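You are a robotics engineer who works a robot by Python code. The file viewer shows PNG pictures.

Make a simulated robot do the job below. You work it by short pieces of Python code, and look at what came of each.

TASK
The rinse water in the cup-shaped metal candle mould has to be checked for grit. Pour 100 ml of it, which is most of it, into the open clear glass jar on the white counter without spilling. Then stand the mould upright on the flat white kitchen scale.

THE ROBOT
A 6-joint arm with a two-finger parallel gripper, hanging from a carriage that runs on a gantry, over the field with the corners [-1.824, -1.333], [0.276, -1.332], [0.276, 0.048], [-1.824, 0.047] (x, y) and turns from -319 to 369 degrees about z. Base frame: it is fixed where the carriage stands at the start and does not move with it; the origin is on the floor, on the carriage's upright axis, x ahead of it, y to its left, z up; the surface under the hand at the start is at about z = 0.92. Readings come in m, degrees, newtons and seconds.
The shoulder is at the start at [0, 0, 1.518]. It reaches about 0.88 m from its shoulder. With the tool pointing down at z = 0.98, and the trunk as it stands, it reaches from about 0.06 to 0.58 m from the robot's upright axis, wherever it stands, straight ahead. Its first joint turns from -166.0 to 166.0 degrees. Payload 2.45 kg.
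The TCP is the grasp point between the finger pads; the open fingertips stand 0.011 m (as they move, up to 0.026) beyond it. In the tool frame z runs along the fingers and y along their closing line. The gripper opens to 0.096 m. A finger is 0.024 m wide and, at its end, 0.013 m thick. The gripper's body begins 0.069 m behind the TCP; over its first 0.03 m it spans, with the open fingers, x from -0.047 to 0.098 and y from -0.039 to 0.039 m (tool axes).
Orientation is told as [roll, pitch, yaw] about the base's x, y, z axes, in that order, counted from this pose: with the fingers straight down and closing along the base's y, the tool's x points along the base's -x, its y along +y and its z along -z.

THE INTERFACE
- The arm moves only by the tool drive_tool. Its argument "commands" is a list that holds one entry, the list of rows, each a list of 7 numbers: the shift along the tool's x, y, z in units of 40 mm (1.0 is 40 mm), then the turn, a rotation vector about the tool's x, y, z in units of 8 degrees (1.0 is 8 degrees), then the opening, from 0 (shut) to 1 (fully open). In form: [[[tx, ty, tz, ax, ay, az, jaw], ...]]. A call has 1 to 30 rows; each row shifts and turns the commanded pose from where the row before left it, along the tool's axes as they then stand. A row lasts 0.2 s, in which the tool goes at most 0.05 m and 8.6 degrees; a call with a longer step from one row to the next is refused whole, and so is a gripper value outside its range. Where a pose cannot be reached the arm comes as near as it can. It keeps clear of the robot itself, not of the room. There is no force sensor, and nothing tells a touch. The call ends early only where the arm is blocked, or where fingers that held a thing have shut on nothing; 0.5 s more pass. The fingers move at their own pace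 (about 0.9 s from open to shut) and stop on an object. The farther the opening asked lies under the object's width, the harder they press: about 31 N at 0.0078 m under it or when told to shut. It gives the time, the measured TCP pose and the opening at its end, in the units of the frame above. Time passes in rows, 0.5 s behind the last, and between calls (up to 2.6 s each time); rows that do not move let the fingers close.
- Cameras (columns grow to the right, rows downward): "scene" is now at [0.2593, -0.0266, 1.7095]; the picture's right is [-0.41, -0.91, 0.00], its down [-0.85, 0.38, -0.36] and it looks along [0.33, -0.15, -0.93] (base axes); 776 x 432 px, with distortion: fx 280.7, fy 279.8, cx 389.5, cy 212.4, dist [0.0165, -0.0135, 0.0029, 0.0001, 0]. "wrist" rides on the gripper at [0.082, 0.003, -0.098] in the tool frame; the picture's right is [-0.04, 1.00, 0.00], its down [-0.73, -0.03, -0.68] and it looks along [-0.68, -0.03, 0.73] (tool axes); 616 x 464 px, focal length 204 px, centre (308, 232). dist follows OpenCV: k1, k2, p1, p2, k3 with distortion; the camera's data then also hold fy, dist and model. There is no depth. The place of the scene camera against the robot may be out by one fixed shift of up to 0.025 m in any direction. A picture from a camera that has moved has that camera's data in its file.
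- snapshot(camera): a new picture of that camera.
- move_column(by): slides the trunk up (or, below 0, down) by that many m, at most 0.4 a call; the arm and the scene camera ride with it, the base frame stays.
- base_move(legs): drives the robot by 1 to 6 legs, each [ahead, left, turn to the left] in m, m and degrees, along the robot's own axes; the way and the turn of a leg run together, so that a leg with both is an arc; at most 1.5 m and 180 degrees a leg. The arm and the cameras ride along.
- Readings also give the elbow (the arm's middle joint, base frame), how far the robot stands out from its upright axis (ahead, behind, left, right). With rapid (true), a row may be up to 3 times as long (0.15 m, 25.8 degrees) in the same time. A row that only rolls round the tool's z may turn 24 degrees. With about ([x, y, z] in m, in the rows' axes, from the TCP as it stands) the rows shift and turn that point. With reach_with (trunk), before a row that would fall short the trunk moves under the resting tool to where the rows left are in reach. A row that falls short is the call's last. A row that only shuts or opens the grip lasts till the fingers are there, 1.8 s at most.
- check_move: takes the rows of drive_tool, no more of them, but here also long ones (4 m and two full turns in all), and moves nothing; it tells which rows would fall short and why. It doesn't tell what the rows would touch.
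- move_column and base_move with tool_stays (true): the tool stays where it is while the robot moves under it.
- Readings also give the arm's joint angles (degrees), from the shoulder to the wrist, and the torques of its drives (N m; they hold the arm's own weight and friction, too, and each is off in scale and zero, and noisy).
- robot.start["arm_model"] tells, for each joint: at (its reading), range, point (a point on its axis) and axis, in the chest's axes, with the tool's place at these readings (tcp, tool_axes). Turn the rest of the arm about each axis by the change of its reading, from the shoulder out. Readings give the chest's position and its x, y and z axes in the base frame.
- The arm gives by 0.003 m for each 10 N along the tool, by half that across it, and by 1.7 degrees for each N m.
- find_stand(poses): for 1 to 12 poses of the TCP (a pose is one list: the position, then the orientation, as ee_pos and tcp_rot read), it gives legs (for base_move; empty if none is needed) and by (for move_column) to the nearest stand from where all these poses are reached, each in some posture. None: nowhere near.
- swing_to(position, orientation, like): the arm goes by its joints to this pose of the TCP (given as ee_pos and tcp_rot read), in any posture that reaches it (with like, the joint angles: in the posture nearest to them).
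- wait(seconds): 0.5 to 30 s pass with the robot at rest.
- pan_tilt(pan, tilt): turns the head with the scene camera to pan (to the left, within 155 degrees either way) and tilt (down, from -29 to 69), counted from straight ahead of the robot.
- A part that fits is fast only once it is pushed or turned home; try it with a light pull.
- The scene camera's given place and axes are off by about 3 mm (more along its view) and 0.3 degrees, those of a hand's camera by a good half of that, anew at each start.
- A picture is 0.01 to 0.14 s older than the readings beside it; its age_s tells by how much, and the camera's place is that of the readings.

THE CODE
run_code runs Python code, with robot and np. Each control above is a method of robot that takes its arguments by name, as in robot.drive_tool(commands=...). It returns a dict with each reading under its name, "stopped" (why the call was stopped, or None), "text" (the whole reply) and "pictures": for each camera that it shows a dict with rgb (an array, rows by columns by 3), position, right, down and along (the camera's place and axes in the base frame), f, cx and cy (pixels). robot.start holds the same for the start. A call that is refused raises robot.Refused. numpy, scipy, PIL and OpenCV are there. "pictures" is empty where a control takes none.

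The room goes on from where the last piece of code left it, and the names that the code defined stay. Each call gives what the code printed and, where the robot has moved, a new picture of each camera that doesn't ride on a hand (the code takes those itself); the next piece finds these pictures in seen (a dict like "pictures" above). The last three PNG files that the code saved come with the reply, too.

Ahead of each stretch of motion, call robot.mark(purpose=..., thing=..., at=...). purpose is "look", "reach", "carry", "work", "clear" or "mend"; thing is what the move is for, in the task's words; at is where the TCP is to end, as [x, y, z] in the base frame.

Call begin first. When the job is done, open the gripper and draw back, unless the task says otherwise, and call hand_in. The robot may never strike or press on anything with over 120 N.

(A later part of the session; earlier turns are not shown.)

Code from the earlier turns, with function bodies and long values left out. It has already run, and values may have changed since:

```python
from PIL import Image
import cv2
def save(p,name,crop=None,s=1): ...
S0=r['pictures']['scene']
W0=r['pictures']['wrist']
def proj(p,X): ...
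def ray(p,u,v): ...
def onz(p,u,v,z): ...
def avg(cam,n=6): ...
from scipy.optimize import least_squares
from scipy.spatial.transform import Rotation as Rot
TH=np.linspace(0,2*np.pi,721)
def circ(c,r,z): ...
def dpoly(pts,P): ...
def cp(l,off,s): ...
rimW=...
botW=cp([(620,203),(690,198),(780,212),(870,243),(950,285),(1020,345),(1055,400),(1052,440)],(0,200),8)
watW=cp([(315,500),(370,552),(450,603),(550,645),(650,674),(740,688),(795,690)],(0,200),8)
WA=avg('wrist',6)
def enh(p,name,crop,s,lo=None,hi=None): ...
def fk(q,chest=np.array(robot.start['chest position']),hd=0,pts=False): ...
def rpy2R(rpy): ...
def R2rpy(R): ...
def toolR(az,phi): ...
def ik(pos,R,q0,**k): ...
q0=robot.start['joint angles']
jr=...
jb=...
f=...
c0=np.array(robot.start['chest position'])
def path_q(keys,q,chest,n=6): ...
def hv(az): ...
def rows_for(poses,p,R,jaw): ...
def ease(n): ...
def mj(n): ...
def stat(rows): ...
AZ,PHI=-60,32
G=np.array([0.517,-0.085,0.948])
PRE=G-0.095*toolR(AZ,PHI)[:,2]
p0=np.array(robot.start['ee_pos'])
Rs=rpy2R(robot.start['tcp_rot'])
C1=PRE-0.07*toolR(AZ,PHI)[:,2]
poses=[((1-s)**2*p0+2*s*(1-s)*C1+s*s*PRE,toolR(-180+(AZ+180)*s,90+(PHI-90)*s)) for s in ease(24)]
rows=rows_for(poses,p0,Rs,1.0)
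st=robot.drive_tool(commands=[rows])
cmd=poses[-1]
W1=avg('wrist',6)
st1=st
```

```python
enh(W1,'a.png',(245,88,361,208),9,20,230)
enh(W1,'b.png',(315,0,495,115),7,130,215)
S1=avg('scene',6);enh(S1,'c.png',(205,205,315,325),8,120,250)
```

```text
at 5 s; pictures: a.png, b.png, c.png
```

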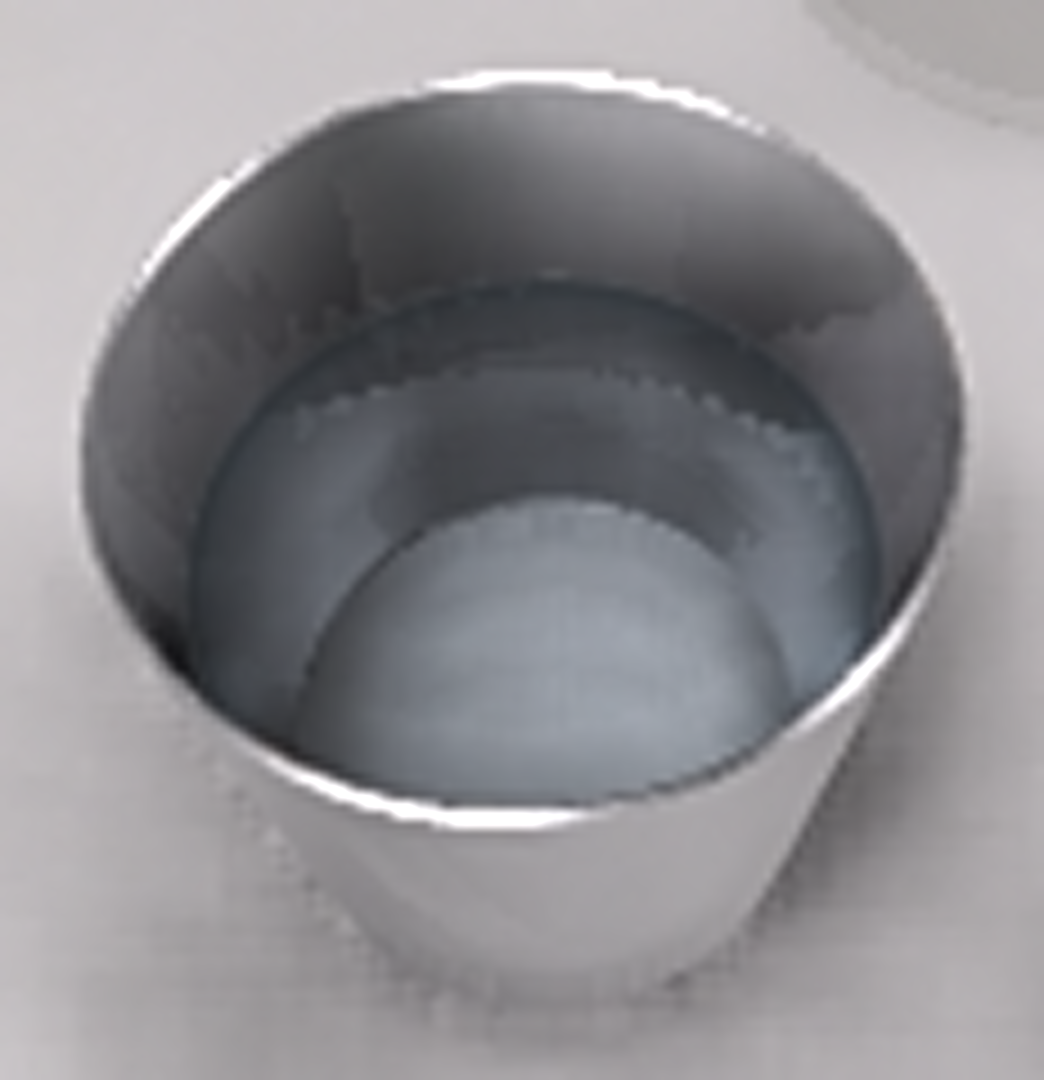

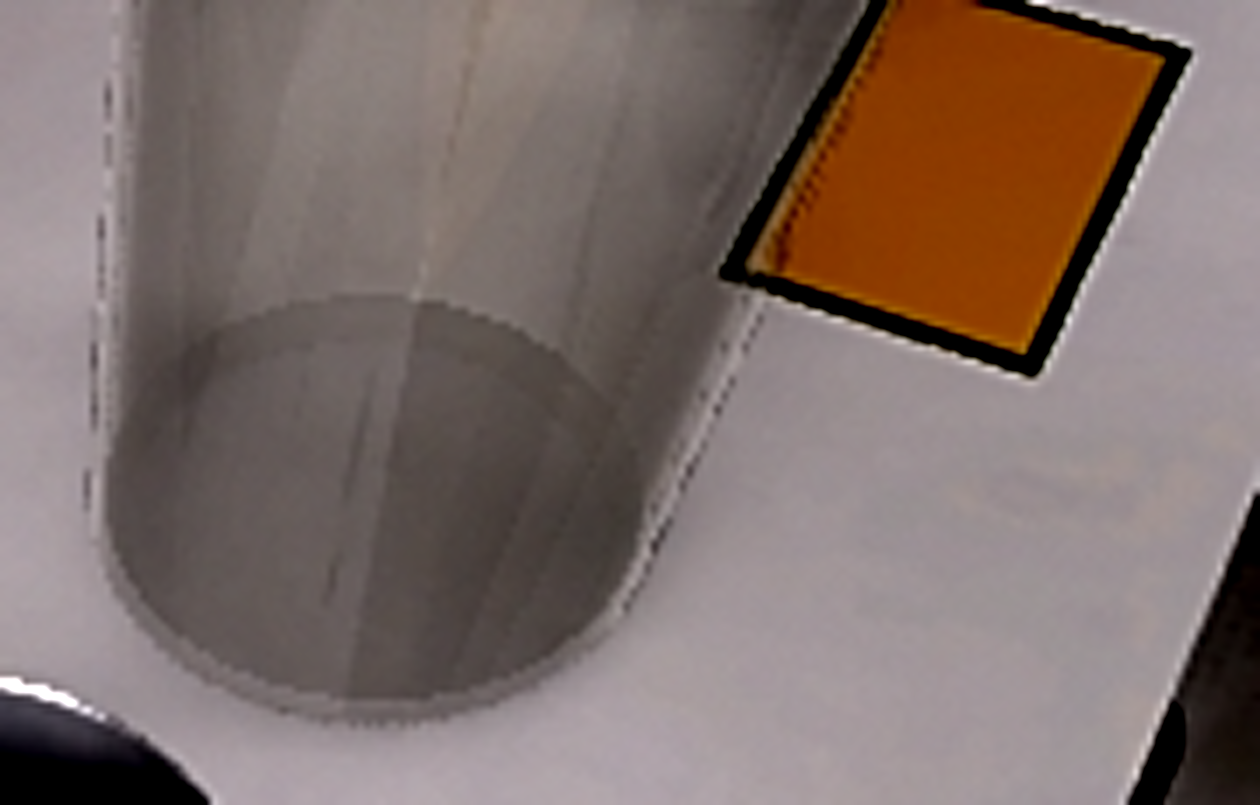

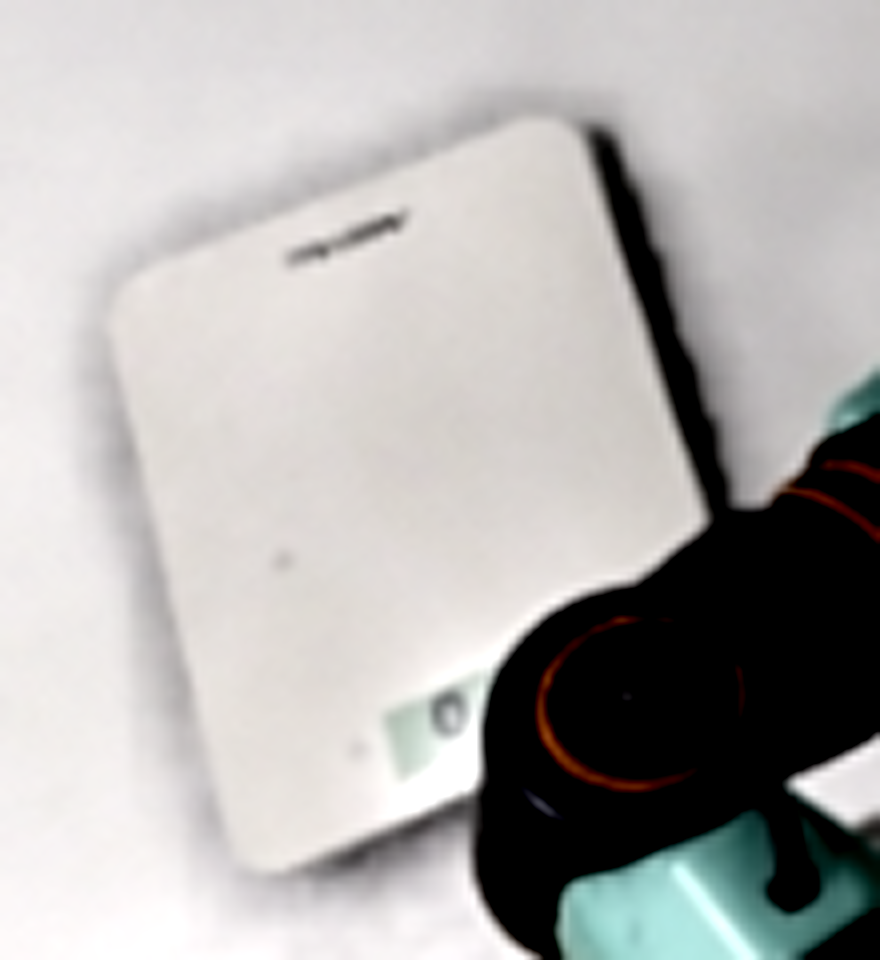

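```python
rim1=cp([(530,88),(420,98),(330,130),(240,190),(160,275),(105,365),(87,460),(100,560),(150,645),(220,715),(300,763),(400,797),(500,808),(600,803),(700,782),(790,725),(870,650),(930,565),(962,450),(950,350),(900,250),(820,168),(730,122),(630,95)],(245,88),9)
wat1=cp([(540,280),(440,295),(350,335),(270,400),(215,480),(190,570),(192,660),(640,292),(740,335),(820,410),(870,500),(885,580)],(245,88),9)
ib1=cp([(560,497),(470,512),(390,560),(330,630),(298,720),(650,515),(730,570),(780,650),(793,700)],(245,88),9)
ob1=cp([(540,1005),(430,985),(660,980),(730,925)],(245,88),9)
def D(p,pts,c,r,z): return dpoly(pts,proj(p,circ(c,r,z)))
def frus(r1,r2,h): return np.pi*h/3*(r1*r1+r1*r2+r2*r2)*1e6
def pert(p,v):
    q=dict(p);M=np.c_[p['right'],p['down'],p['along']];q['position']=p['position']+M@v[:3]
    M=M@Rot.from_rotvec(v[3:]).as_matrix();q['right'],q['down'],q['along']=M.T;return q
def res(x):
    c=x[:2];rt,zt,rb,zb,zw,z0,ro=x[2:9];A=pert(W0,x[9:15]);B=pert(W1,x[9:15]+x[15:21])
    rw=rb+(rt-rb)*(zw-zb)/(zt-zb)
    return np.r_[np.r_[D(A,rimW,c,rt,zt),D(A,botW,c,ro,z0),D(A,watW,c,rw,zw),D(B,rim1,c,rt,zt),D(B,wat1,c,rw,zw),D(B,ib1,c,rb,zb),0.3*D(B,ob1,c,ro,z0)]/0.4,x[9:12]/0.0015,x[12:15]/0.003,x[15:18]/0.0005,x[18:21]/0.002]
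f=least_squares(res,[0.517,-0.085,0.04,0.979,0.03,0.922,0.958,0.92,0.031]+[0]*12,x_scale=0.01)
x=f.x;sd=np.sqrt(np.diag(np.linalg.inv(f.jac.T@f.jac)))
print(x.round(4),sd[:9].round(4),np.abs(f.fun).mean())
rt,zt,rb,zb,zw=x[2:7];rw=rb+(rt-rb)*(zw-zb)/(zt-zb);print('V',frus(rb,rw,zw-zb),'cap',frus(rb,rt,zt-zb))
XM=x.copy()
for n,pts,z in [('rim',rim1,zt),('wat',wat1,zw),('ib',ib1,zb)]:
    g=least_squares(lambda y:D(W1,pts,y[:2],y[2],z),[0.517,-0.085,0.035],x_scale=0.01);print(n,g.x.round(4),np.abs(g.fun).mean())
jb1=cp([(100,545),(130,610),(190,670),(280,712),(380,724),(480,705),(560,665),(620,610)],(315,0),7)
jb2=cp([(400,335),(300,345),(500,365)],(315,0),7)
for P in (W1,pert(W1,x[9:15]+x[15:21])):
    g=least_squares(lambda y:D(P,np.r_[jb1,jb2],y[:2],y[2],x[7]),[0.517,-0.24,0.049],x_scale=0.01);print('jar',g.x.round(4),g.fun.round(1))
```

```text
[ 5.193e-01 -8.720e-02  4.030e-02  9.766e-01  2.950e-02  9.291e-01
  9.564e-01  9.167e-01  3.180e-02  1.800e-03 -1.000e-04  4.000e-04
  3.500e-03  6.000e-04  0.000e+00  1.000e-04 -0.000e+00 -1.000e-04
  1.400e-03 -4.000e-04  3.000e-04] [0.0013 0.0023 0.0005 0.002  0.0004 0.0026 0.0022 0.0025 0.0005] 0.6625948224308246
V 91.32870754425602 cap 182.7123114580235
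rim [ 0.5203 -0.0852  0.0401] 0.42543473294933887
wat [ 0.5202 -0.0848  0.036 ] 0.24375985196737257
ib [ 0.5207 -0.0858  0.0289] 0.29509513755917827
jar [ 0.5198 -0.2465  0.0472] [ 1.1  0.2 -0.2 -0.4 -0.6 -0.8 -0.2  1.5 -0.  -1.  -0.3]
jar [ 0.5189 -0.2499  0.0476] [ 1.   0.1 -0.2 -0.3 -0.5 -0.7 -0.3  1.3  0.1 -0.9 -0.2]
at 5 s; pictures: none, as the robot has not moved
```

```python
def res(x):
    c=x[:2];rt,zt,ro,z0,zw=x[2:7];A=pert(W0,x[7:13]);B=pert(W1,x[7:13]+x[13:19])
    rb=ro-0.001;rw=rb+(rt-rb)*(zw-z0)/(zt-z0)
    return np.r_[np.r_[D(A,rimW,c,rt,zt),D(A,botW,c,ro,z0),D(A,watW,c,rw,zw),D(B,rim1,c,rt,zt),D(B,wat1,c,rw,zw),0.3*D(B,ob1,c,ro,z0)]/0.4,x[7:10]/0.0015,x[10:13]/0.003,x[13:16]/0.0005,x[16:19]/0.002]
f=least_squares(res,[0.517,-0.085,0.04,0.979,0.031,0.92,0.958]+[0]*12,x_scale=0.01)
x=f.x;np.set_printoptions(suppress=True,linewidth=150);print(x.round(4),np.abs(f.fun).mean());print(f.fun.round(1))
rt,zt,ro,z0,zw=x[2:7];rb=ro-0.001;rw=rb+(rt-rb)*(zw-z0)/(zt-z0);print('V',frus(rb,rw,zw-z0-0.002))
enh(W1,'a.png',(180,185,250,285),10,20,200);enh(W1,'b.png',(365,180,435,280),10,20,200)
```

```text
[ 0.5194 -0.0875  0.0403  0.9761  0.0314  0.9157  0.9549  0.0015  0.      0.0004  0.0045  0.0016  0.0009  0.0001 -0.     -0.0001  0.0012 -0.0003
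  0.0003] 0.6689327633231675
[ 0.1 -0.   0.2 -0.2 -0.8  0.4  0.3  0.5  0.8 -0.6 -1.2  0.4  0.8  0.2 -0.3 -0.1  0.1  0.3  0.5 -0.5 -1.1 -0.8  2.1  0.6  0.1 -0.1 -0.  -0.7 -0.1
  0.3 -1.   0.5  1.5  1.3  0.9  0.1 -0.5 -0.9  0.2 -0.  -1.3 -1.6  0.9  1.7  2.4  0.7 -0.1 -0.7 -0.9 -1.2 -0.3  1.7 -0.6 -1.2  0.2  1.4  1.3  1.
  1.2 -0.  -0.7  1.   0.8 -0.1 -0.9 -1.1 -1.4 -0.2  0.7 -0.2 -1.8 -1.7 -1.  -0.   0.4 -0.1 -0.6  1.   0.   0.3  1.5  0.5  0.3  0.2 -0.  -0.2  0.6
 -0.1  0.1]
V 132.26827403116465
at 5 s; pictures: a.png, b.png
```

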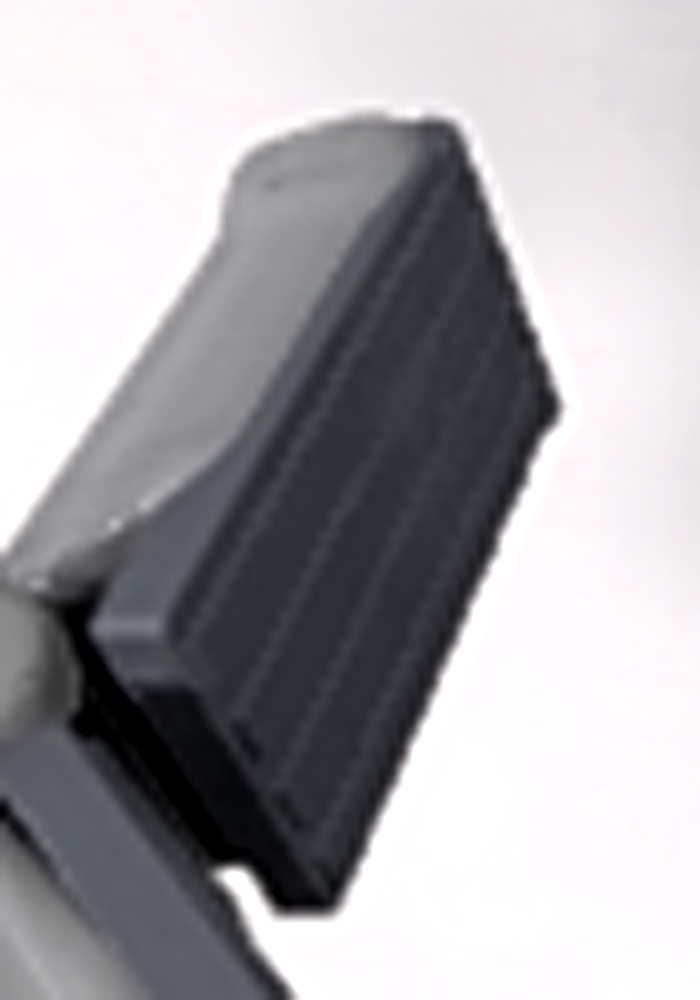

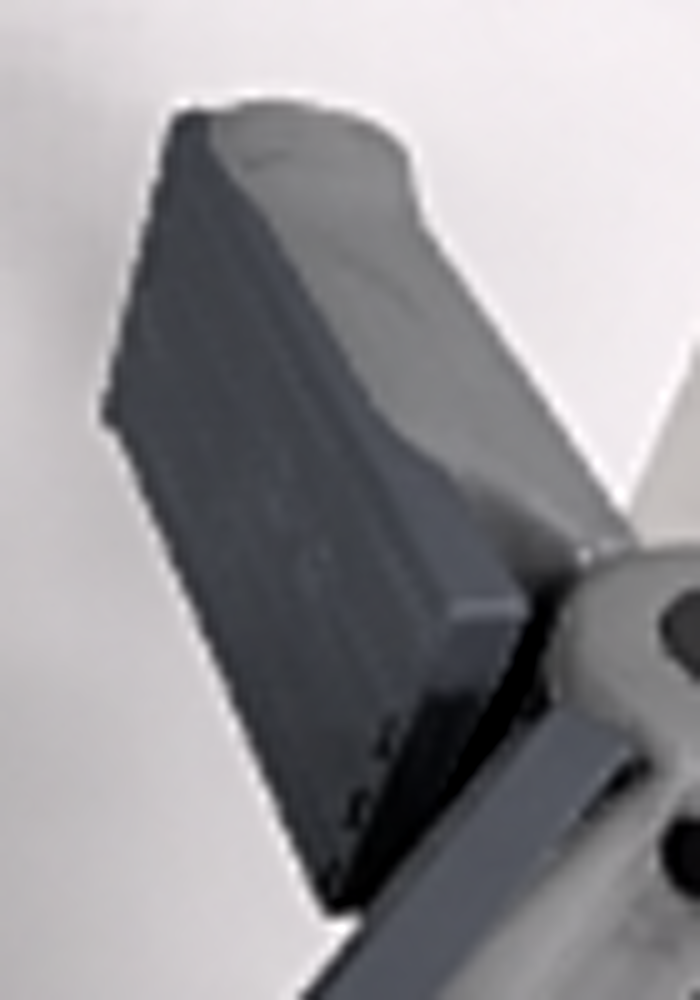

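```python
L=cp([(457,122),(562,410),(335,915),(168,635)],(180,185),10);Rr=cp([(175,113),(100,417),(327,912),(448,610)],(365,180),10)
p1=np.array(st1['ee_pos']);R1=rpy2R(st1['tcp_rot'])
print('cam in tool',R1.T@(W1['position']-p1),Rs.T@(W0['position']-p0))
def padres(v,pp):
    B=pert(W1,v);o=[]
    for i in range(4):
        for s,uv in((-1,L[i]),(1,Rr[i])):
            o+=list((proj(B,p1+R1@np.array([pp[2*i],s*0.0481,pp[2*i+1]]))[0]-uv)/0.5)
    o+=[(pp[0]+pp[2])/0.001,(pp[1]-0.011)/0.001,(pp[3]-0.011)/0.001,(pp[4]+pp[6])/0.0015]
    return np.array(o)
def res2(x): return np.r_[res(x[:19]),padres(x[7:13],x[19:27])]
f=least_squares(res2,list(x[:19])+[0.011,0.011,-0.011,0.011,-0.011,-0.032,0.011,-0.032],x_scale=0.01)
x=f.x;sd=np.sqrt(np.diag(np.linalg.inv(f.jac.T@f.jac)));print(x.round(4),sd.round(4),np.abs(f.fun).mean());print(f.fun[-32:].round(1))
rt,zt,ro,z0,zw=x[2:7];rb=ro-0.001;rw=rb+(rt-rb)*(zw-z0)/(zt-z0);print('V',frus(rb,rw,zw-z0-0.002))
X2=x.copy()
```

```text
cam in tool [ 0.0818952   0.00397917 -0.09705237] [ 0.08077865  0.00405932 -0.09815916]
[ 0.5185 -0.0842  0.0396  0.9771  0.0309  0.9176  0.9563  0.0013  0.0018  0.0023  0.0059  0.001   0.0035 -0.0004 -0.     -0.0004  0.0015 -0.0014
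 -0.0005  0.012   0.0111 -0.0118  0.0112 -0.0089 -0.0328  0.0128 -0.0326] [0.0009 0.0013 0.0003 0.0011 0.0004 0.0014 0.0013 0.0002 0.0006 0.0006 0.0017 0.0016 0.0015 0.0004 0.0005 0.0005 0.0018 0.0018 0.0019 0.0004 0.0007
 0.0005 0.0007 0.0005 0.0007 0.0005 0.0007] 0.6804671529955023
[ 0.9  1.2  1.5  2.   0.3  1.2 -0.8 -0.1 -0.8  0.7 -0.7 -0.2 -0.1  0.3 -0.2 -0.2  0.4  0.7  0.6 -0.6  0.4  0.3 -0.4  0.1  0.4 -0.4 -0.1  0.6  0.1
  0.1  0.2  2.6]
V 126.00813240022678
at 5 s; pictures: none, as the robot has not moved
```

```python
G=np.array([0.5185,-0.0847,0.947]);RG=toolR(AZ,PHI)
def pose(st): return np.array(st['ee_pos']),rpy2R(st['tcp_rot'])
pa,Ra=cmd
pa=(pa+p1)/2
poses=[(pa+(G-pa)*s,RG) for s in ease(8)]+[(G,RG)]*3
rows=rows_for(poses,pa,Ra,[1.0]*8+[0.85,0.77,0.65]);stat(rows)
robot.mark(purpose='reach',thing='metal candle mould',at=[float(v) for v in G])
st=robot.drive_tool(commands=[rows]);print(st['text']);cmd=poses[-1]
W2=avg('wrist',6);st2=st
save(W2,'w.png',s=2);enh(W2,'a.png',(200,130,410,320),6,20,230)
```

```text
11 rows, max step mm 17.74360669169598 deg 0.0
t: 8.3
ee_pos: [0.5186, -0.0857, 0.9468]
tcp_rot: [-0.1, 58.1, 120.0]
width: 0.0729
joint angles: [-10.4, 20.1, 0.0, 50.9, -63.0, -63.6, -83.1]
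joint torques: [-1.23, 14.65, 0.02, 7.59, -0.91, 0.11, 0.04]
elbow: [0.1522, 0.0255, 1.1973]
joints allow a turn about the tool's z of: [250.0, -90.0]
trunk travel left (down, up): [-0.551, 0.051]
robot x, y, heading: [0.0013, -0.0015, -0.0]
stands out: [0.573, 0.094, 0.141, 0.129]
chest position: [0.0009, -0.0003, 1.5168]
chest axes: [[1.0, 0.0, -0.0001], [0.0, 1.0, -0.0001], [0.0001, 0.0001, 1.0]]
head pan, tilt: [-24.2, 68.8]
at 8 s; pictures: scene, w.png, a.png
```

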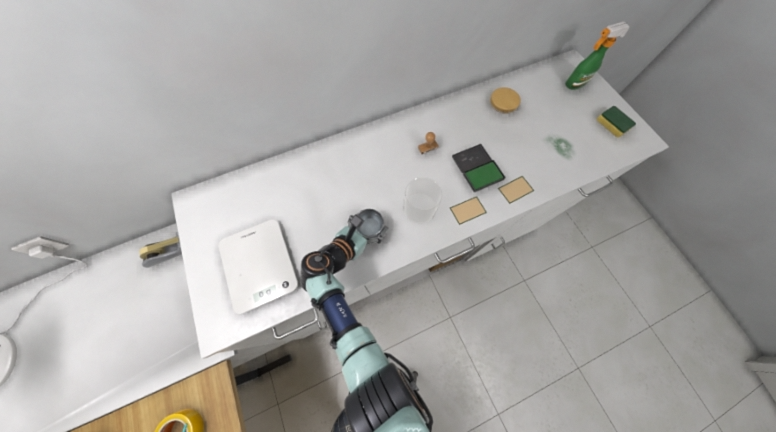

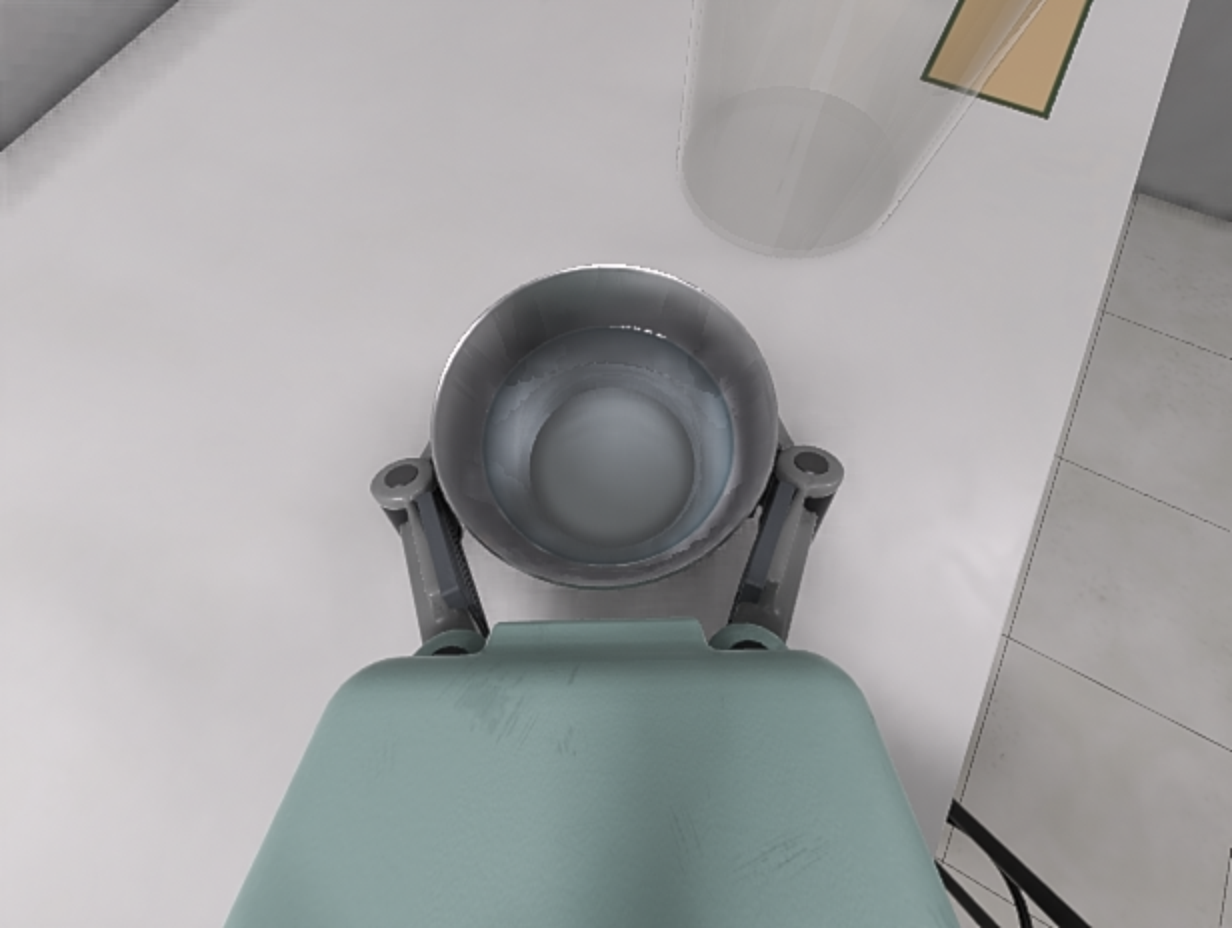

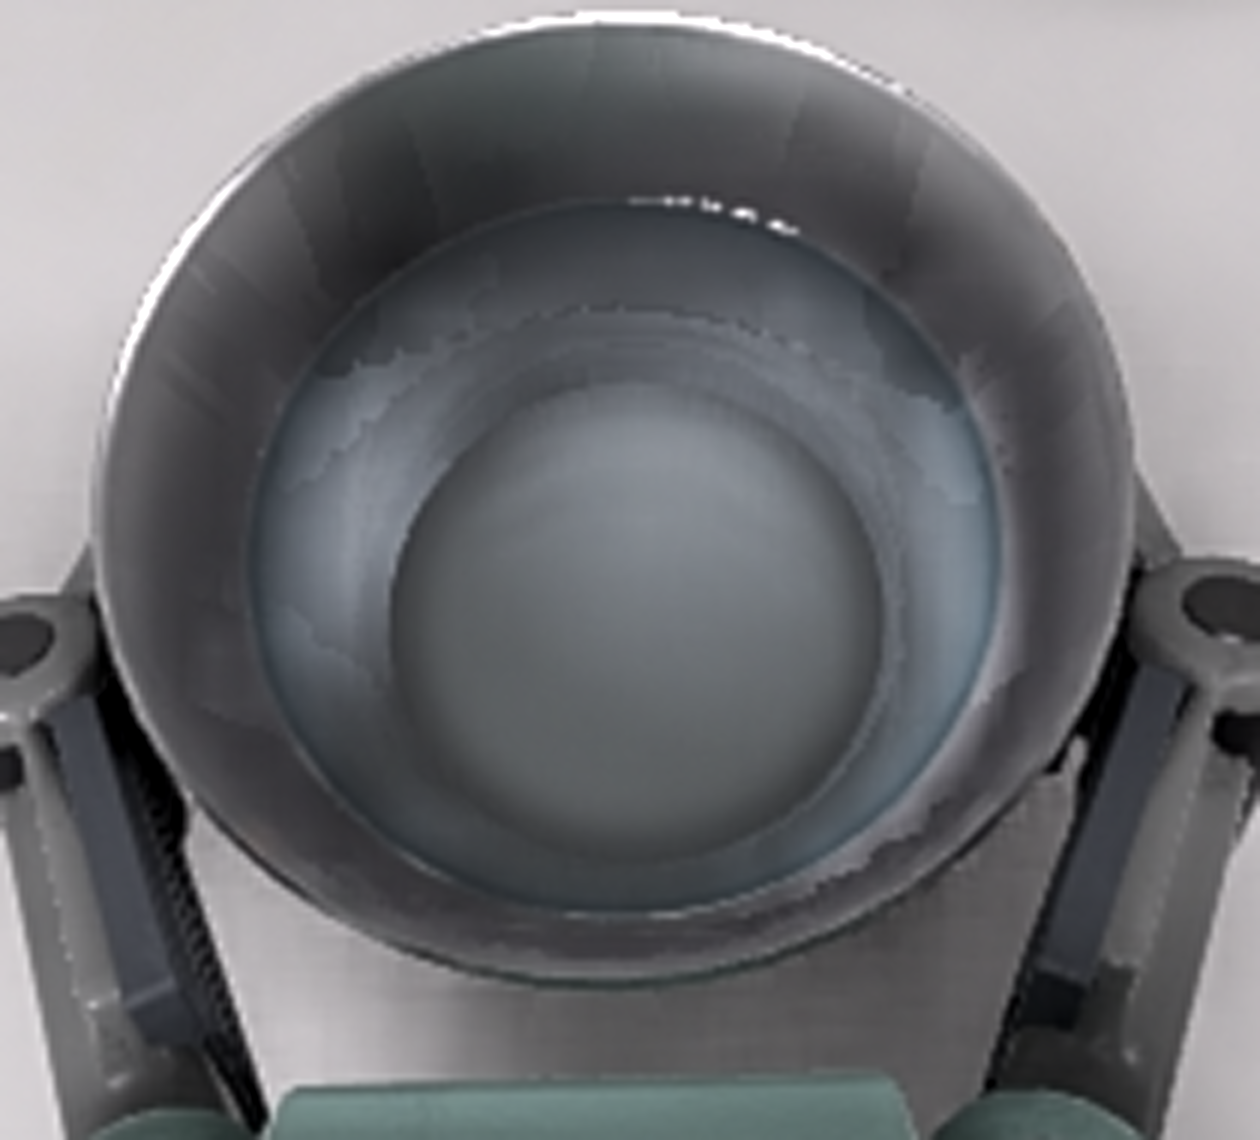

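```python
rim2=cp([(620,24),(500,40),(400,75),(300,135),(220,215),(160,310),(120,410),(103,520),(115,640),(160,750),(230,840),(330,910),(450,960),(600,980),(740,962),(870,910),(980,830),(1060,740),(1115,630),(1133,500),(1115,380),(1070,275),(1000,180),(900,100),(800,55),(700,30)],(200,130),6)
wat2=cp([(620,200),(500,217),(400,265),(320,340),(270,430),(247,550),(262,670),(320,780),(400,857),(500,900),(600,915),(720,900),(820,857),(910,785),(975,680),(1002,560),(990,450),(950,360),(880,280),(790,228),(710,206)],(200,130),6)
ib2=cp([(630,382),(530,402),(450,460),(403,540),(390,630),(415,730),(480,810),(560,852),(640,862),(740,840),(820,778),(872,690),(883,610),(860,520),(800,440),(720,395)],(200,130),6)
from scipy.ndimage import map_coordinates,gaussian_filter1d
def res3(x):
    c=x[:2];rt,zt,ro,z0,zw=x[2:7];A=pert(W0,x[7:13]+x[27:33]);B=pert(W1,x[7:13]+x[13:19]);C=pert(W2,x[7:13]+x[33:39])
    rw,rb,zb=x[39:42];c2=c+x[42:44]
    return np.r_[np.r_[D(A,rimW,c,rt,zt),D(A,botW,c,ro,z0),D(A,watW,c,rw,zw),D(B,rim1,c,rt,zt),D(B,wat1,c,rw,zw),0.3*D(B,ob1,c,ro,z0),0.3*D(B,ib1,c,rb,zb),
       D(C,rim2,c2,rt,zt),D(C,wat2,c2,rw,zw),0.3*D(C,ib2,c2,rb,zb)]/0.4,x[7:10]/0.0015,x[10:13]/0.003,
       *[np.r_[x[i:i+3]/0.0005,x[i+3:i+6]/0.0015] for i in (13,27,33)],x[42:44]/0.001,padres(x[7:13],x[19:27])]
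f=least_squares(res3,list(X2)+[0]*12+[0.036,0.029,0.929,0,0],x_scale=0.01)
x=f.x;sd=np.sqrt(np.diag(np.linalg.inv(f.jac.T@f.jac)));print(x.round(4),'\n',sd.round(4),np.abs(f.fun).mean())
X3=x.copy()
rt,zt,ro,z0,zw=x[2:7];rw=x[39];sl=(rt-rw)/(zt-zw);print('slope',sl,'z where r=rb',zt-(rt-x[40])/sl)
for tb in (0.002,0.004):print(tb,frus(rw,rw-sl*(zw-z0-tb),zw-z0-tb))
enh(W2,'b.png',(325,0,555,140),6,130,215)
```

```text
[ 0.5177 -0.0828  0.0393  0.9781  0.0311  0.9196  0.9592  0.0015  0.0017  0.0024  0.0037 -0.0006  0.0021 -0.0004  0.0003 -0.0006  0.0021 -0.0008
 -0.0003  0.0117  0.011  -0.012   0.0111 -0.0091 -0.0329  0.0126 -0.0327 -0.0002 -0.0003  0.0004 -0.0001 -0.0003 -0.      0.0003 -0.0003  0.0001
 -0.0008  0.0001  0.0001  0.0347  0.028   0.933   0.0004  0.0015] 
 [0.0007 0.001  0.0002 0.0009 0.0004 0.0012 0.001  0.0002 0.0005 0.0006 0.0017 0.0016 0.0015 0.0004 0.0004 0.0004 0.0014 0.0014 0.0015 0.0004 0.0007
 0.0005 0.0007 0.0005 0.0007 0.0004 0.0007 0.0005 0.0005 0.0005 0.0014 0.0013 0.0014 0.0005 0.0005 0.0004 0.0014 0.0014 0.0015 0.0002 0.0003 0.0014
 0.0006 0.0007] 0.8801092746271738
slope 0.2426754821295043 z where r=rb 0.9314579901517435
0.002 108.35805794995927
0.004 104.15069411519309
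at 8 s; pictures: b.png
```

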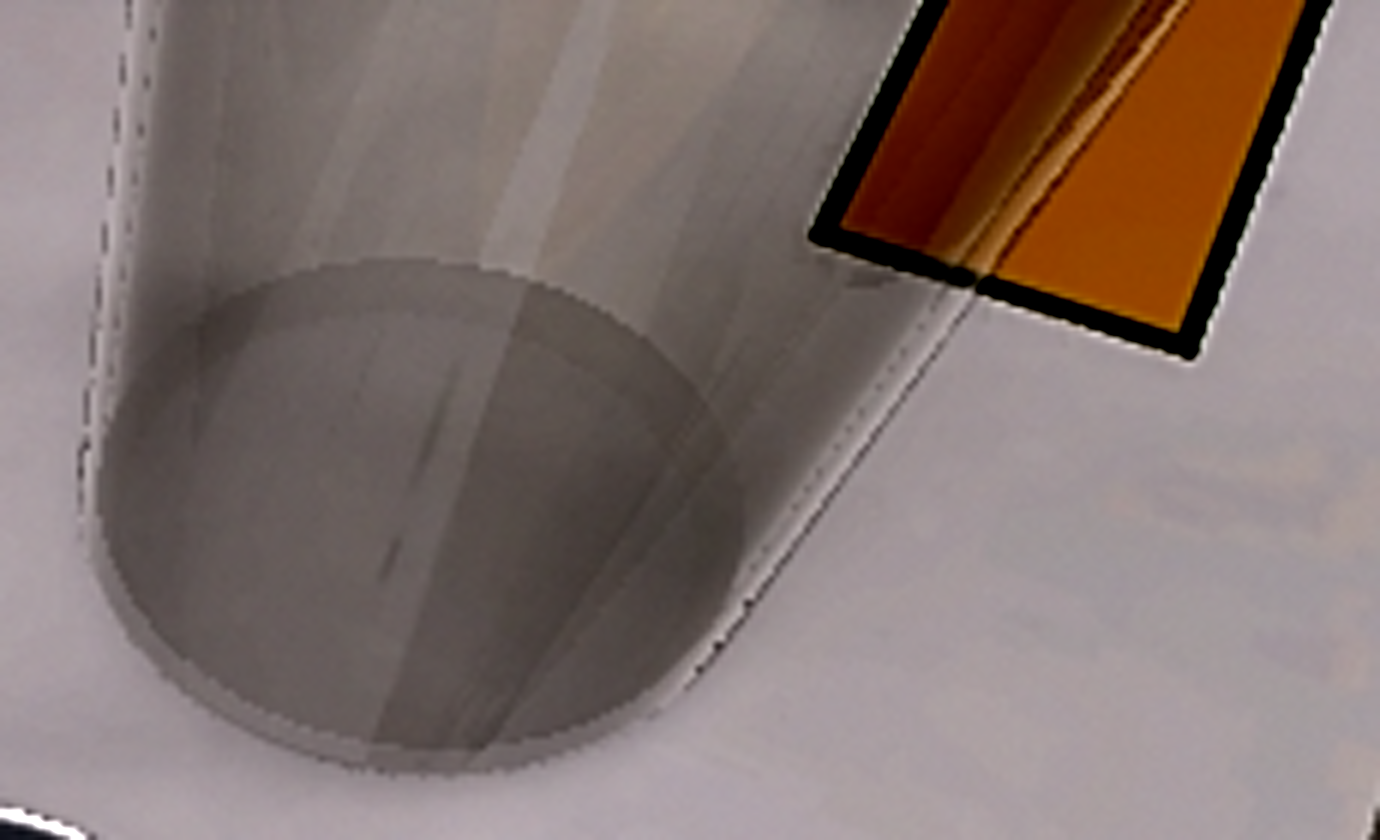

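```python
def ell(pts,n=72):
    (cx,cy),(a,b),ang=cv2.fitEllipse(np.array(pts,np.float32));t=np.linspace(0,2*np.pi,n,endpoint=False);A=np.radians(ang)
    M=np.array([[np.cos(A),-np.sin(A)],[np.sin(A),np.cos(A)]])
    P=np.c_[a/2*np.cos(t),b/2*np.sin(t)]@M.T+[cx,cy];N=np.c_[b*np.cos(t),a*np.sin(t)]@M.T;N/=np.linalg.norm(N,axis=1)[:,None]
    o=np.argsort(np.arctan2(P[:,1]-cy,P[:,0]-cx));return P[o],N[o]
def strip(p,P,N,w=5,k=10):
    s=np.linspace(-w,w,2*w*k+1);Q=P[:,None,:]+s[None,:,None]*N[:,None,:]-0.5
    return s,np.stack([map_coordinates(np.asarray(p['rgb'],float)[...,c],[Q[...,1],Q[...,0]],order=3,mode='nearest') for c in range(3)],-1)
ims=[]
for p,pts,g in[(WA,rimW,1),(W1,rim1,1),(W1,wat1,1.7),(W2,rim2,1),(W2,wat2,1.7),(W2,ib2,1.7)]:
    s,a=strip(p,*ell(pts,1200),w=6);a=np.clip(a*g,0,255);a[::20,60]=[255,0,0];ims+=[a.transpose(1,0,2),np.zeros((6,1200,3))]
Image.fromarray(np.vstack(ims).astype(np.uint8)).save('a.png')
print(f.fun[:170].round(1))
```

```text
[ 1.   0.  -0.1 -0.6 -1.3 -0.1 -0.2  0.   0.4 -1.1 -1.4  0.6  1.4  1.   0.6  0.8  1.   1.3  1.5  0.6  0.1  0.3  1.2  0.3  0.1  0.1  0.2 -0.5 -0.3
 -0.4 -3.3 -2.1 -1.  -1.  -1.1 -1.5 -1.8 -1.   0.2 -0.  -1.4 -1.7  0.6  1.2  1.8  0.  -0.8 -1.4 -1.6 -1.7 -0.8  1.3 -0.9 -1.5 -0.   1.2  1.1  0.7
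  1.  -0.2 -0.8 -0.1 -0.3 -0.9 -1.1 -0.5  0.2  2.4 -0.4 -0.8 -1.6 -0.3  1.5 -0.4  0.  -0.5 -1.1  0.5  0.3 -0.2 -0.2  0.4  0.4  0.1 -0.1  0.2 -0.7
 -1.2 -1.5 -1.7 -3.  -3.9 -2.6 -0.5  2.   3.4  3.6  0.9 -0.  -0.9 -1.1 -1.  -0.3  2.1  3.8  2.5  0.8 -0.5 -0.6 -0.8 -1.6 -1.1 -0.1  2.   3.1  3.
  1.7  0.   0.4  0.6  1.5 -0.5 -1.7 -2.6 -2.9 -2.  -1.9 -0.8  0.8  2.   2.8  1.8  0.5 -0.3  0.3  0.3 -0.  -0.3 -0.1  0.1  0.3  0.2  0.3 -0.2 -0.2
 -0.3 -0.5 -0.3 -0.3  1.   1.2  1.6  1.2 -0.2  0.7 -0.7  0.6 -1.2  1.4 -0.5 -0.2 -0.4 -0.6  0.8 -0.1 -0.2 -0.   0.6 -0.5  0.1]
at 8 s; pictures: a.png
```

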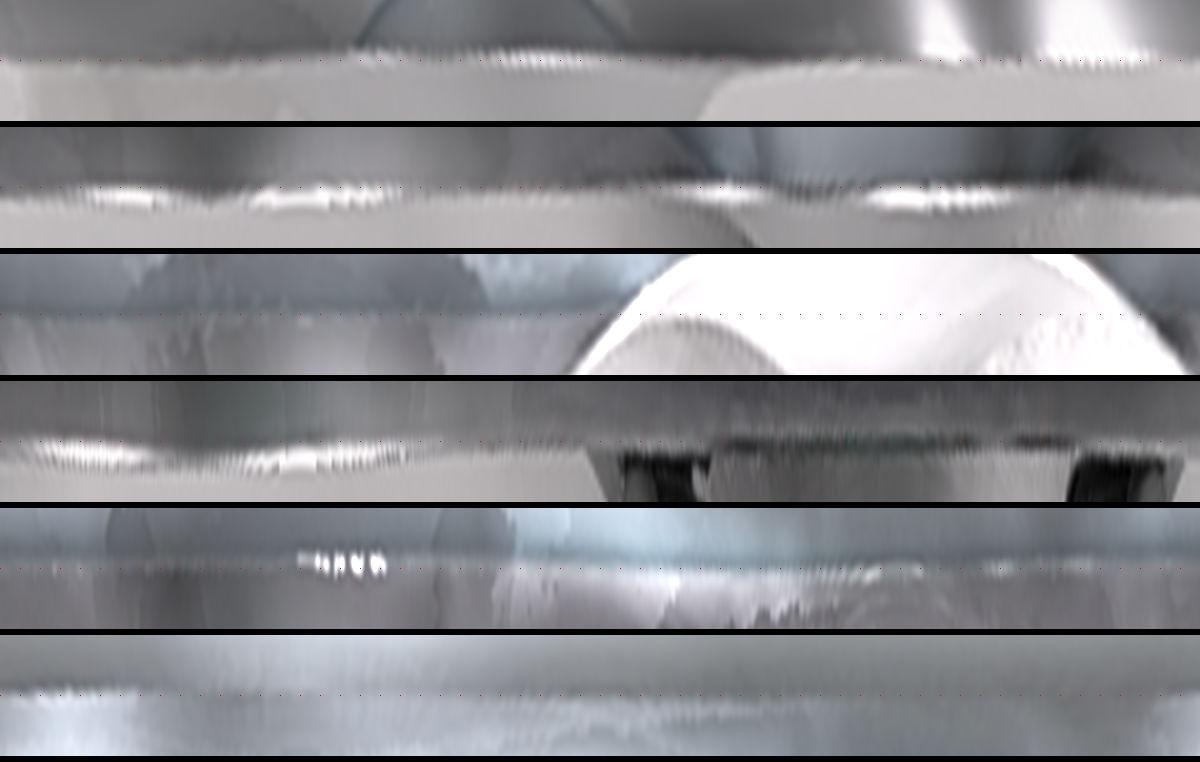

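```python
def fromstrip(pts,l,c):
    P,N=ell(pts,1200);return np.array([P[i]+N[i]*(y-c)/10 for i,y in l])
rim2b=fromstrip(rim2,[(0,444),(60,452),(100,455),(140,459),(200,461),(260,463),(300,461),(350,457),(400,453),(500,443),(660,445),(750,445),(850,446),(950,443),(1040,441),(1120,443)],441)
rim1b=fromstrip(rim1,[(20,194),(130,197),(210,197),(290,199),(360,196),(500,190),(620,186),(720,193),(810,194),(900,198),(980,198),(1150,193)],187)
rim0b=fromstrip(rimW,[(100,61),(250,61),(380,55),(540,58),(650,62),(800,61),(950,57),(1100,56)],60)
wat2b=fromstrip(wat2,[(0,563),(100,563),(200,563),(280,562),(350,565),(450,567),(550,570),(650,572),(750,573),(870,575),(930,573),(1000,569),(1100,565)],568)
wat1b=fromstrip(wat1,[(20,317),(100,317),(180,317),(250,317),(330,318),(400,317),(480,316),(550,315)],314)
wat0b=watW+[-0.2,0.4]
def circ3(c,n,r,z):
    n=np.array([n[0],n[1],1.]) if len(n)==2 else np.array(n,float);n/=np.linalg.norm(n)
    a=np.cross([0,1,0],n);a/=np.linalg.norm(a);b=np.cross(n,a)
    return np.array(c)+n*z+r*(np.cos(TH)[:,None]*a+np.sin(TH)[:,None]*b)
def D3(p,pts,*a): return dpoly(pts,proj(p,circ3(*a)))
def res4(x,cone):
    c=x[:2];rt,zt,ro,z0,zw=x[2:7];A=pert(W0,x[7:13]+x[27:33]);B=pert(W1,x[7:13]+x[13:19]);C=pert(W2,x[7:13]+x[33:39])
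    rw=x[39];c2=np.r_[c+x[40:42],zt+x[42]];n=x[43:45]
    cw=c2+np.r_[n,1]*(zw-zt)
    rc=(ro-0.001)+(rt-0.0005-ro+0.001)*(zw-z0)/(zt-z0)
    return np.r_[np.r_[D(A,rim0b,c,rt,zt),D(A,botW,c,ro,z0),D(A,wat0b,c,rw,zw),D(B,rim1b,c,rt,zt),D(B,wat1b,c,rw,zw),0.3*D(B,ob1,c,ro,z0),
       D3(C,rim2b,c2,n,rt,0),D(C,wat2b,cw,rw,cw[2])]/0.3,x[7:10]/0.0015,x[10:13]/0.003,
       *[np.r_[x[i:i+3]/0.0005,x[i+3:i+6]/0.0015] for i in (13,27,33)],x[40:42]/0.002,x[42]/0.001,n/0.03,padres(x[7:13],x[19:27]),(rw-rc)*cone]
for cone in (0,1e4):
    f=least_squares(res4,list(X3[:40])+[0]*5,x_scale=0.01,args=(cone,))
    x=f.x;sd=np.sqrt(np.diag(np.linalg.inv(f.jac.T@f.jac)));print(x[:13].round(4),x[39:].round(4),'\n',sd[:7].round(4),sd[39:].round(4),f.cost);print(f.fun[:76].round(1))
    rt,zt,ro,z0,zw=x[2:7];rw=x[39];sl=(rt-0.0005-rw)/(zt-zw);print('slope',sl,(rt+0.0005-ro)/(zt-z0),'V',frus(rw,rw-sl*(zw-z0-0.002),zw-z0-0.002))
X4=x.copy()
```

```text
[ 0.5166 -0.0812  0.0392  0.9794  0.0309  0.9211  0.9602  0.0015  0.0014  0.0024  0.0001 -0.0004  0.0027] [ 0.0345  0.0013  0.0006 -0.0001 -0.0009  0.0048] 
 [0.0008 0.0012 0.0003 0.0011 0.0003 0.0014 0.0012] [0.0003 0.0008 0.0009 0.0006 0.0064 0.0063] 23.59156101749134
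[-0.2  0.4 -1.1 -0.4  0.4  0.6  0.1 -0.4  1.5  0.4  0.2  0.2  0.2 -0.8 -0.4 -0.2 -2.1 -0.5  1.1  1.   0.9  0.2 -0.2  0.2  0.2 -0.3  0.6  0.4  0.7
 -0.4  0.5 -0.6  0.2  0.5  0.1  0.  -1.3 -0.6  0.1  0.5 -0.4 -1.   0.2 -0.8 -0.3 -0.8 -1.5 -1.  -0.2 -0.4 -0.1 -0.4  0.3  0.2 -0.   0.1 -0.5  0.8
 -0.1 -0.  -0.1  0.1  0.4  0.6  0.2 -0.2 -0.5  0.6  1.   0.7 -0.6 -1.4 -0.1  0.3  0.5  0.8]
slope 0.21664025461000286 0.14971268954601136 V 109.11805178748023
[ 0.5169 -0.0817  0.0394  0.9788  0.0302  0.9195  0.9589  0.0015  0.0015  0.0023  0.0007  0.0001  0.0031] [ 0.0352  0.0012  0.0009 -0.0004 -0.0122  0.0198] 
 [0.0008 0.0012 0.0003 0.0011 0.0003 0.0014 0.0012] [0.0002 0.0008 0.0009 0.0006 0.0065 0.0063] 54.37420137898246
[-1.3  0.3 -1.  -0.3  0.3 -0.1 -0.7 -1.3  3.5  1.   0.1 -0.2 -0.2 -1.   0.4  1.8 -1.4  0.4  2.   1.8  1.5  0.7  0.1  0.1  0.1 -0.3  0.6  0.4  0.7
 -0.4  0.4 -0.6  0.2  0.5  0.  -1.  -1.5 -0.4  0.6  1.  -0.2 -1.3 -0.8 -0.3  0.3 -0.3 -0.9  0.3  0.5 -0.2 -0.3 -1.1 -0.6 -0.6 -0.4  0.2  0.8  2.2
  0.4 -0.2 -0.   0.9  1.8 -0.  -0.2 -0.4 -0.6  0.5  0.8  0.3 -1.3 -2.4 -1.2 -0.8 -0.6 -0.1]
slope 0.18757100085044853 0.1636113587472688 V 118.0111533233671
at 8 s; pictures: none, as the robot has not moved
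```

```python
f=least_squares(res4,list(X3[:40])+[0]*5,x_scale=0.01,args=(0,));X4=x=f.x.copy()
A=pert(WA,x[7:13]+x[27:33]);B=pert(W1,x[7:13]+x[13:19]);C=pert(W2,x[7:13]+x[33:39])
c=x[:2];rt,zt,ro,z0,zw=x[2:7]
def sil(P,sgn,zs,dr):
    # silhouette generator of the straight cone
    sl=(rt+0.0005-ro)/(zt-z0);v=P['position'][:2]-c;d=np.linalg.norm(v);rc=ro+sl*(P['position'][2]-z0)
    a=np.arctan2(v[1],v[0])+sgn*np.arccos(rc/d)
    Z,Dr=np.meshgrid(zs,dr);r=ro+sl*(Z-z0)+Dr
    uv=proj(P,np.c_[(c[0]+r*np.cos(a)).ravel(),(c[1]+r*np.sin(a)).ravel(),Z.ravel()])-0.5
    g=map_coordinates(np.asarray(P['rgb'],float).mean(2),[uv[:,1],uv[:,0]],order=3).reshape(Z.shape)
    return g
zs=np.linspace(z0-0.005,zt+0.005,1100);dr=np.linspace(-0.005,0.005,201);ims=[]
for P in (A,B):
  for sg in (1,-1):
    g=sil(P,sg,zs,dr);lo,hi=np.percentile(g,[8,97]);g=np.clip((g-lo)/(hi-lo)*255,0,255);g=np.dstack([g]*3);g[100,::10]=[255,0,0];ims+=[g,np.zeros((6,1100,3))]
Image.fromarray(np.vstack(ims).astype(np.uint8)).save('a.png')
enh(W2,'b.png',(205,170,265,270),12,40,250)
```

```text
at 8 s; pictures: a.png, b.png
```

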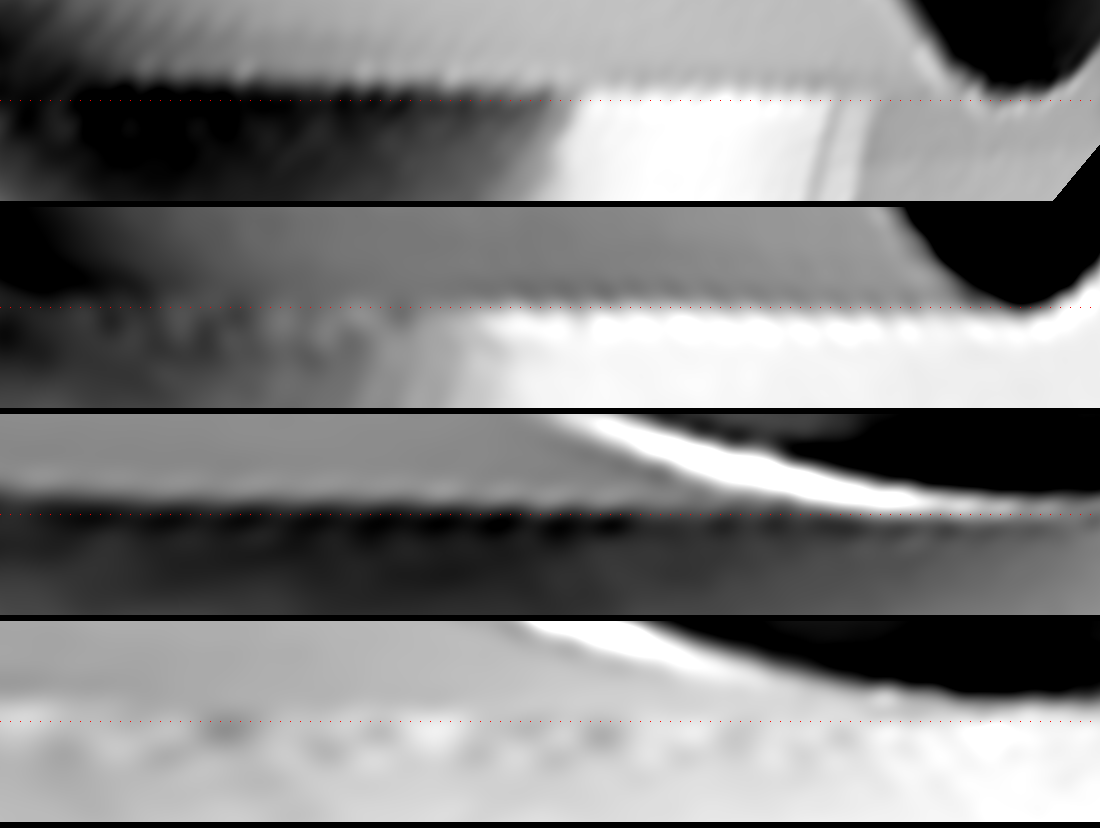

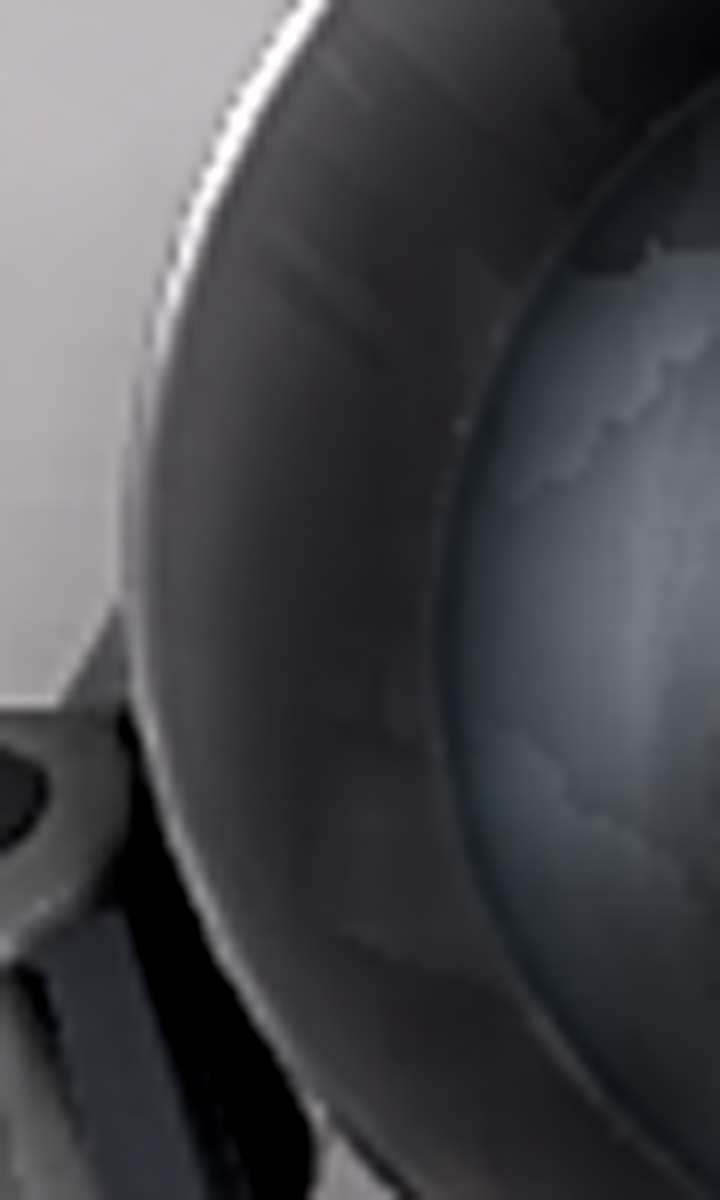

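```python
def bez(P,s):
    P=[np.array(p,float) for p in P]
    while len(P)>1: P=[a*(1-s)+b*s for a,b in zip(P[:-1],P[1:])]
    return P[0]
pa,Ra=cmd;JAW=0.65
T=np.array([0.508,-0.112,1.045])
poses=[(bez([pa,pa+[0,0,0.06],T],s),RG) for s in mj(11)]
rows=rows_for(poses,pa,Ra,JAW);stat(rows)
robot.mark(purpose='carry',thing='metal candle mould, to the clear glass jar',at=[0.486,-0.191,1.07])
st=robot.drive_tool(commands=[rows]);print(st['text']);cmd=poses[-1]
W3=avg('wrist',6);st3=st
save(W3,'w.png',s=2);enh(W3,'a.png',(200,130,410,320),6,20,230);enh(W3,'b.png',(310,20,510,220),6,130,220)
```

```text
11 rows, max step mm 17.336899104872973 deg 0.0
t: 11.0
ee_pos: [0.5068, -0.113, 1.0456]
tcp_rot: [-0.1, 58.1, 120.0]
width: 0.0729
joint angles: [-6.9, 12.3, 0.0, 81.4, -54.8, -72.4, -106.0]
joint torques: [-0.09, 13.46, -0.13, 8.78, -1.38, 0.52, 0.05]
elbow: [0.1111, 0.0116, 1.179]
joints allow a turn about the tool's z of: [270.0, -60.0]
trunk travel left (down, up): [-0.551, 0.051]
robot x, y, heading: [0.0013, -0.0015, -0.0]
stands out: [0.562, 0.094, 0.112, 0.157]
chest position: [0.0008, -0.0002, 1.5168]
chest axes: [[1.0, 0.0, -0.0001], [0.0, 1.0, 0.0], [0.0001, 0.0, 1.0]]
head pan, tilt: [-24.2, 68.8]
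at 11 s; pictures: scene, w.png, a.png, b.png
```

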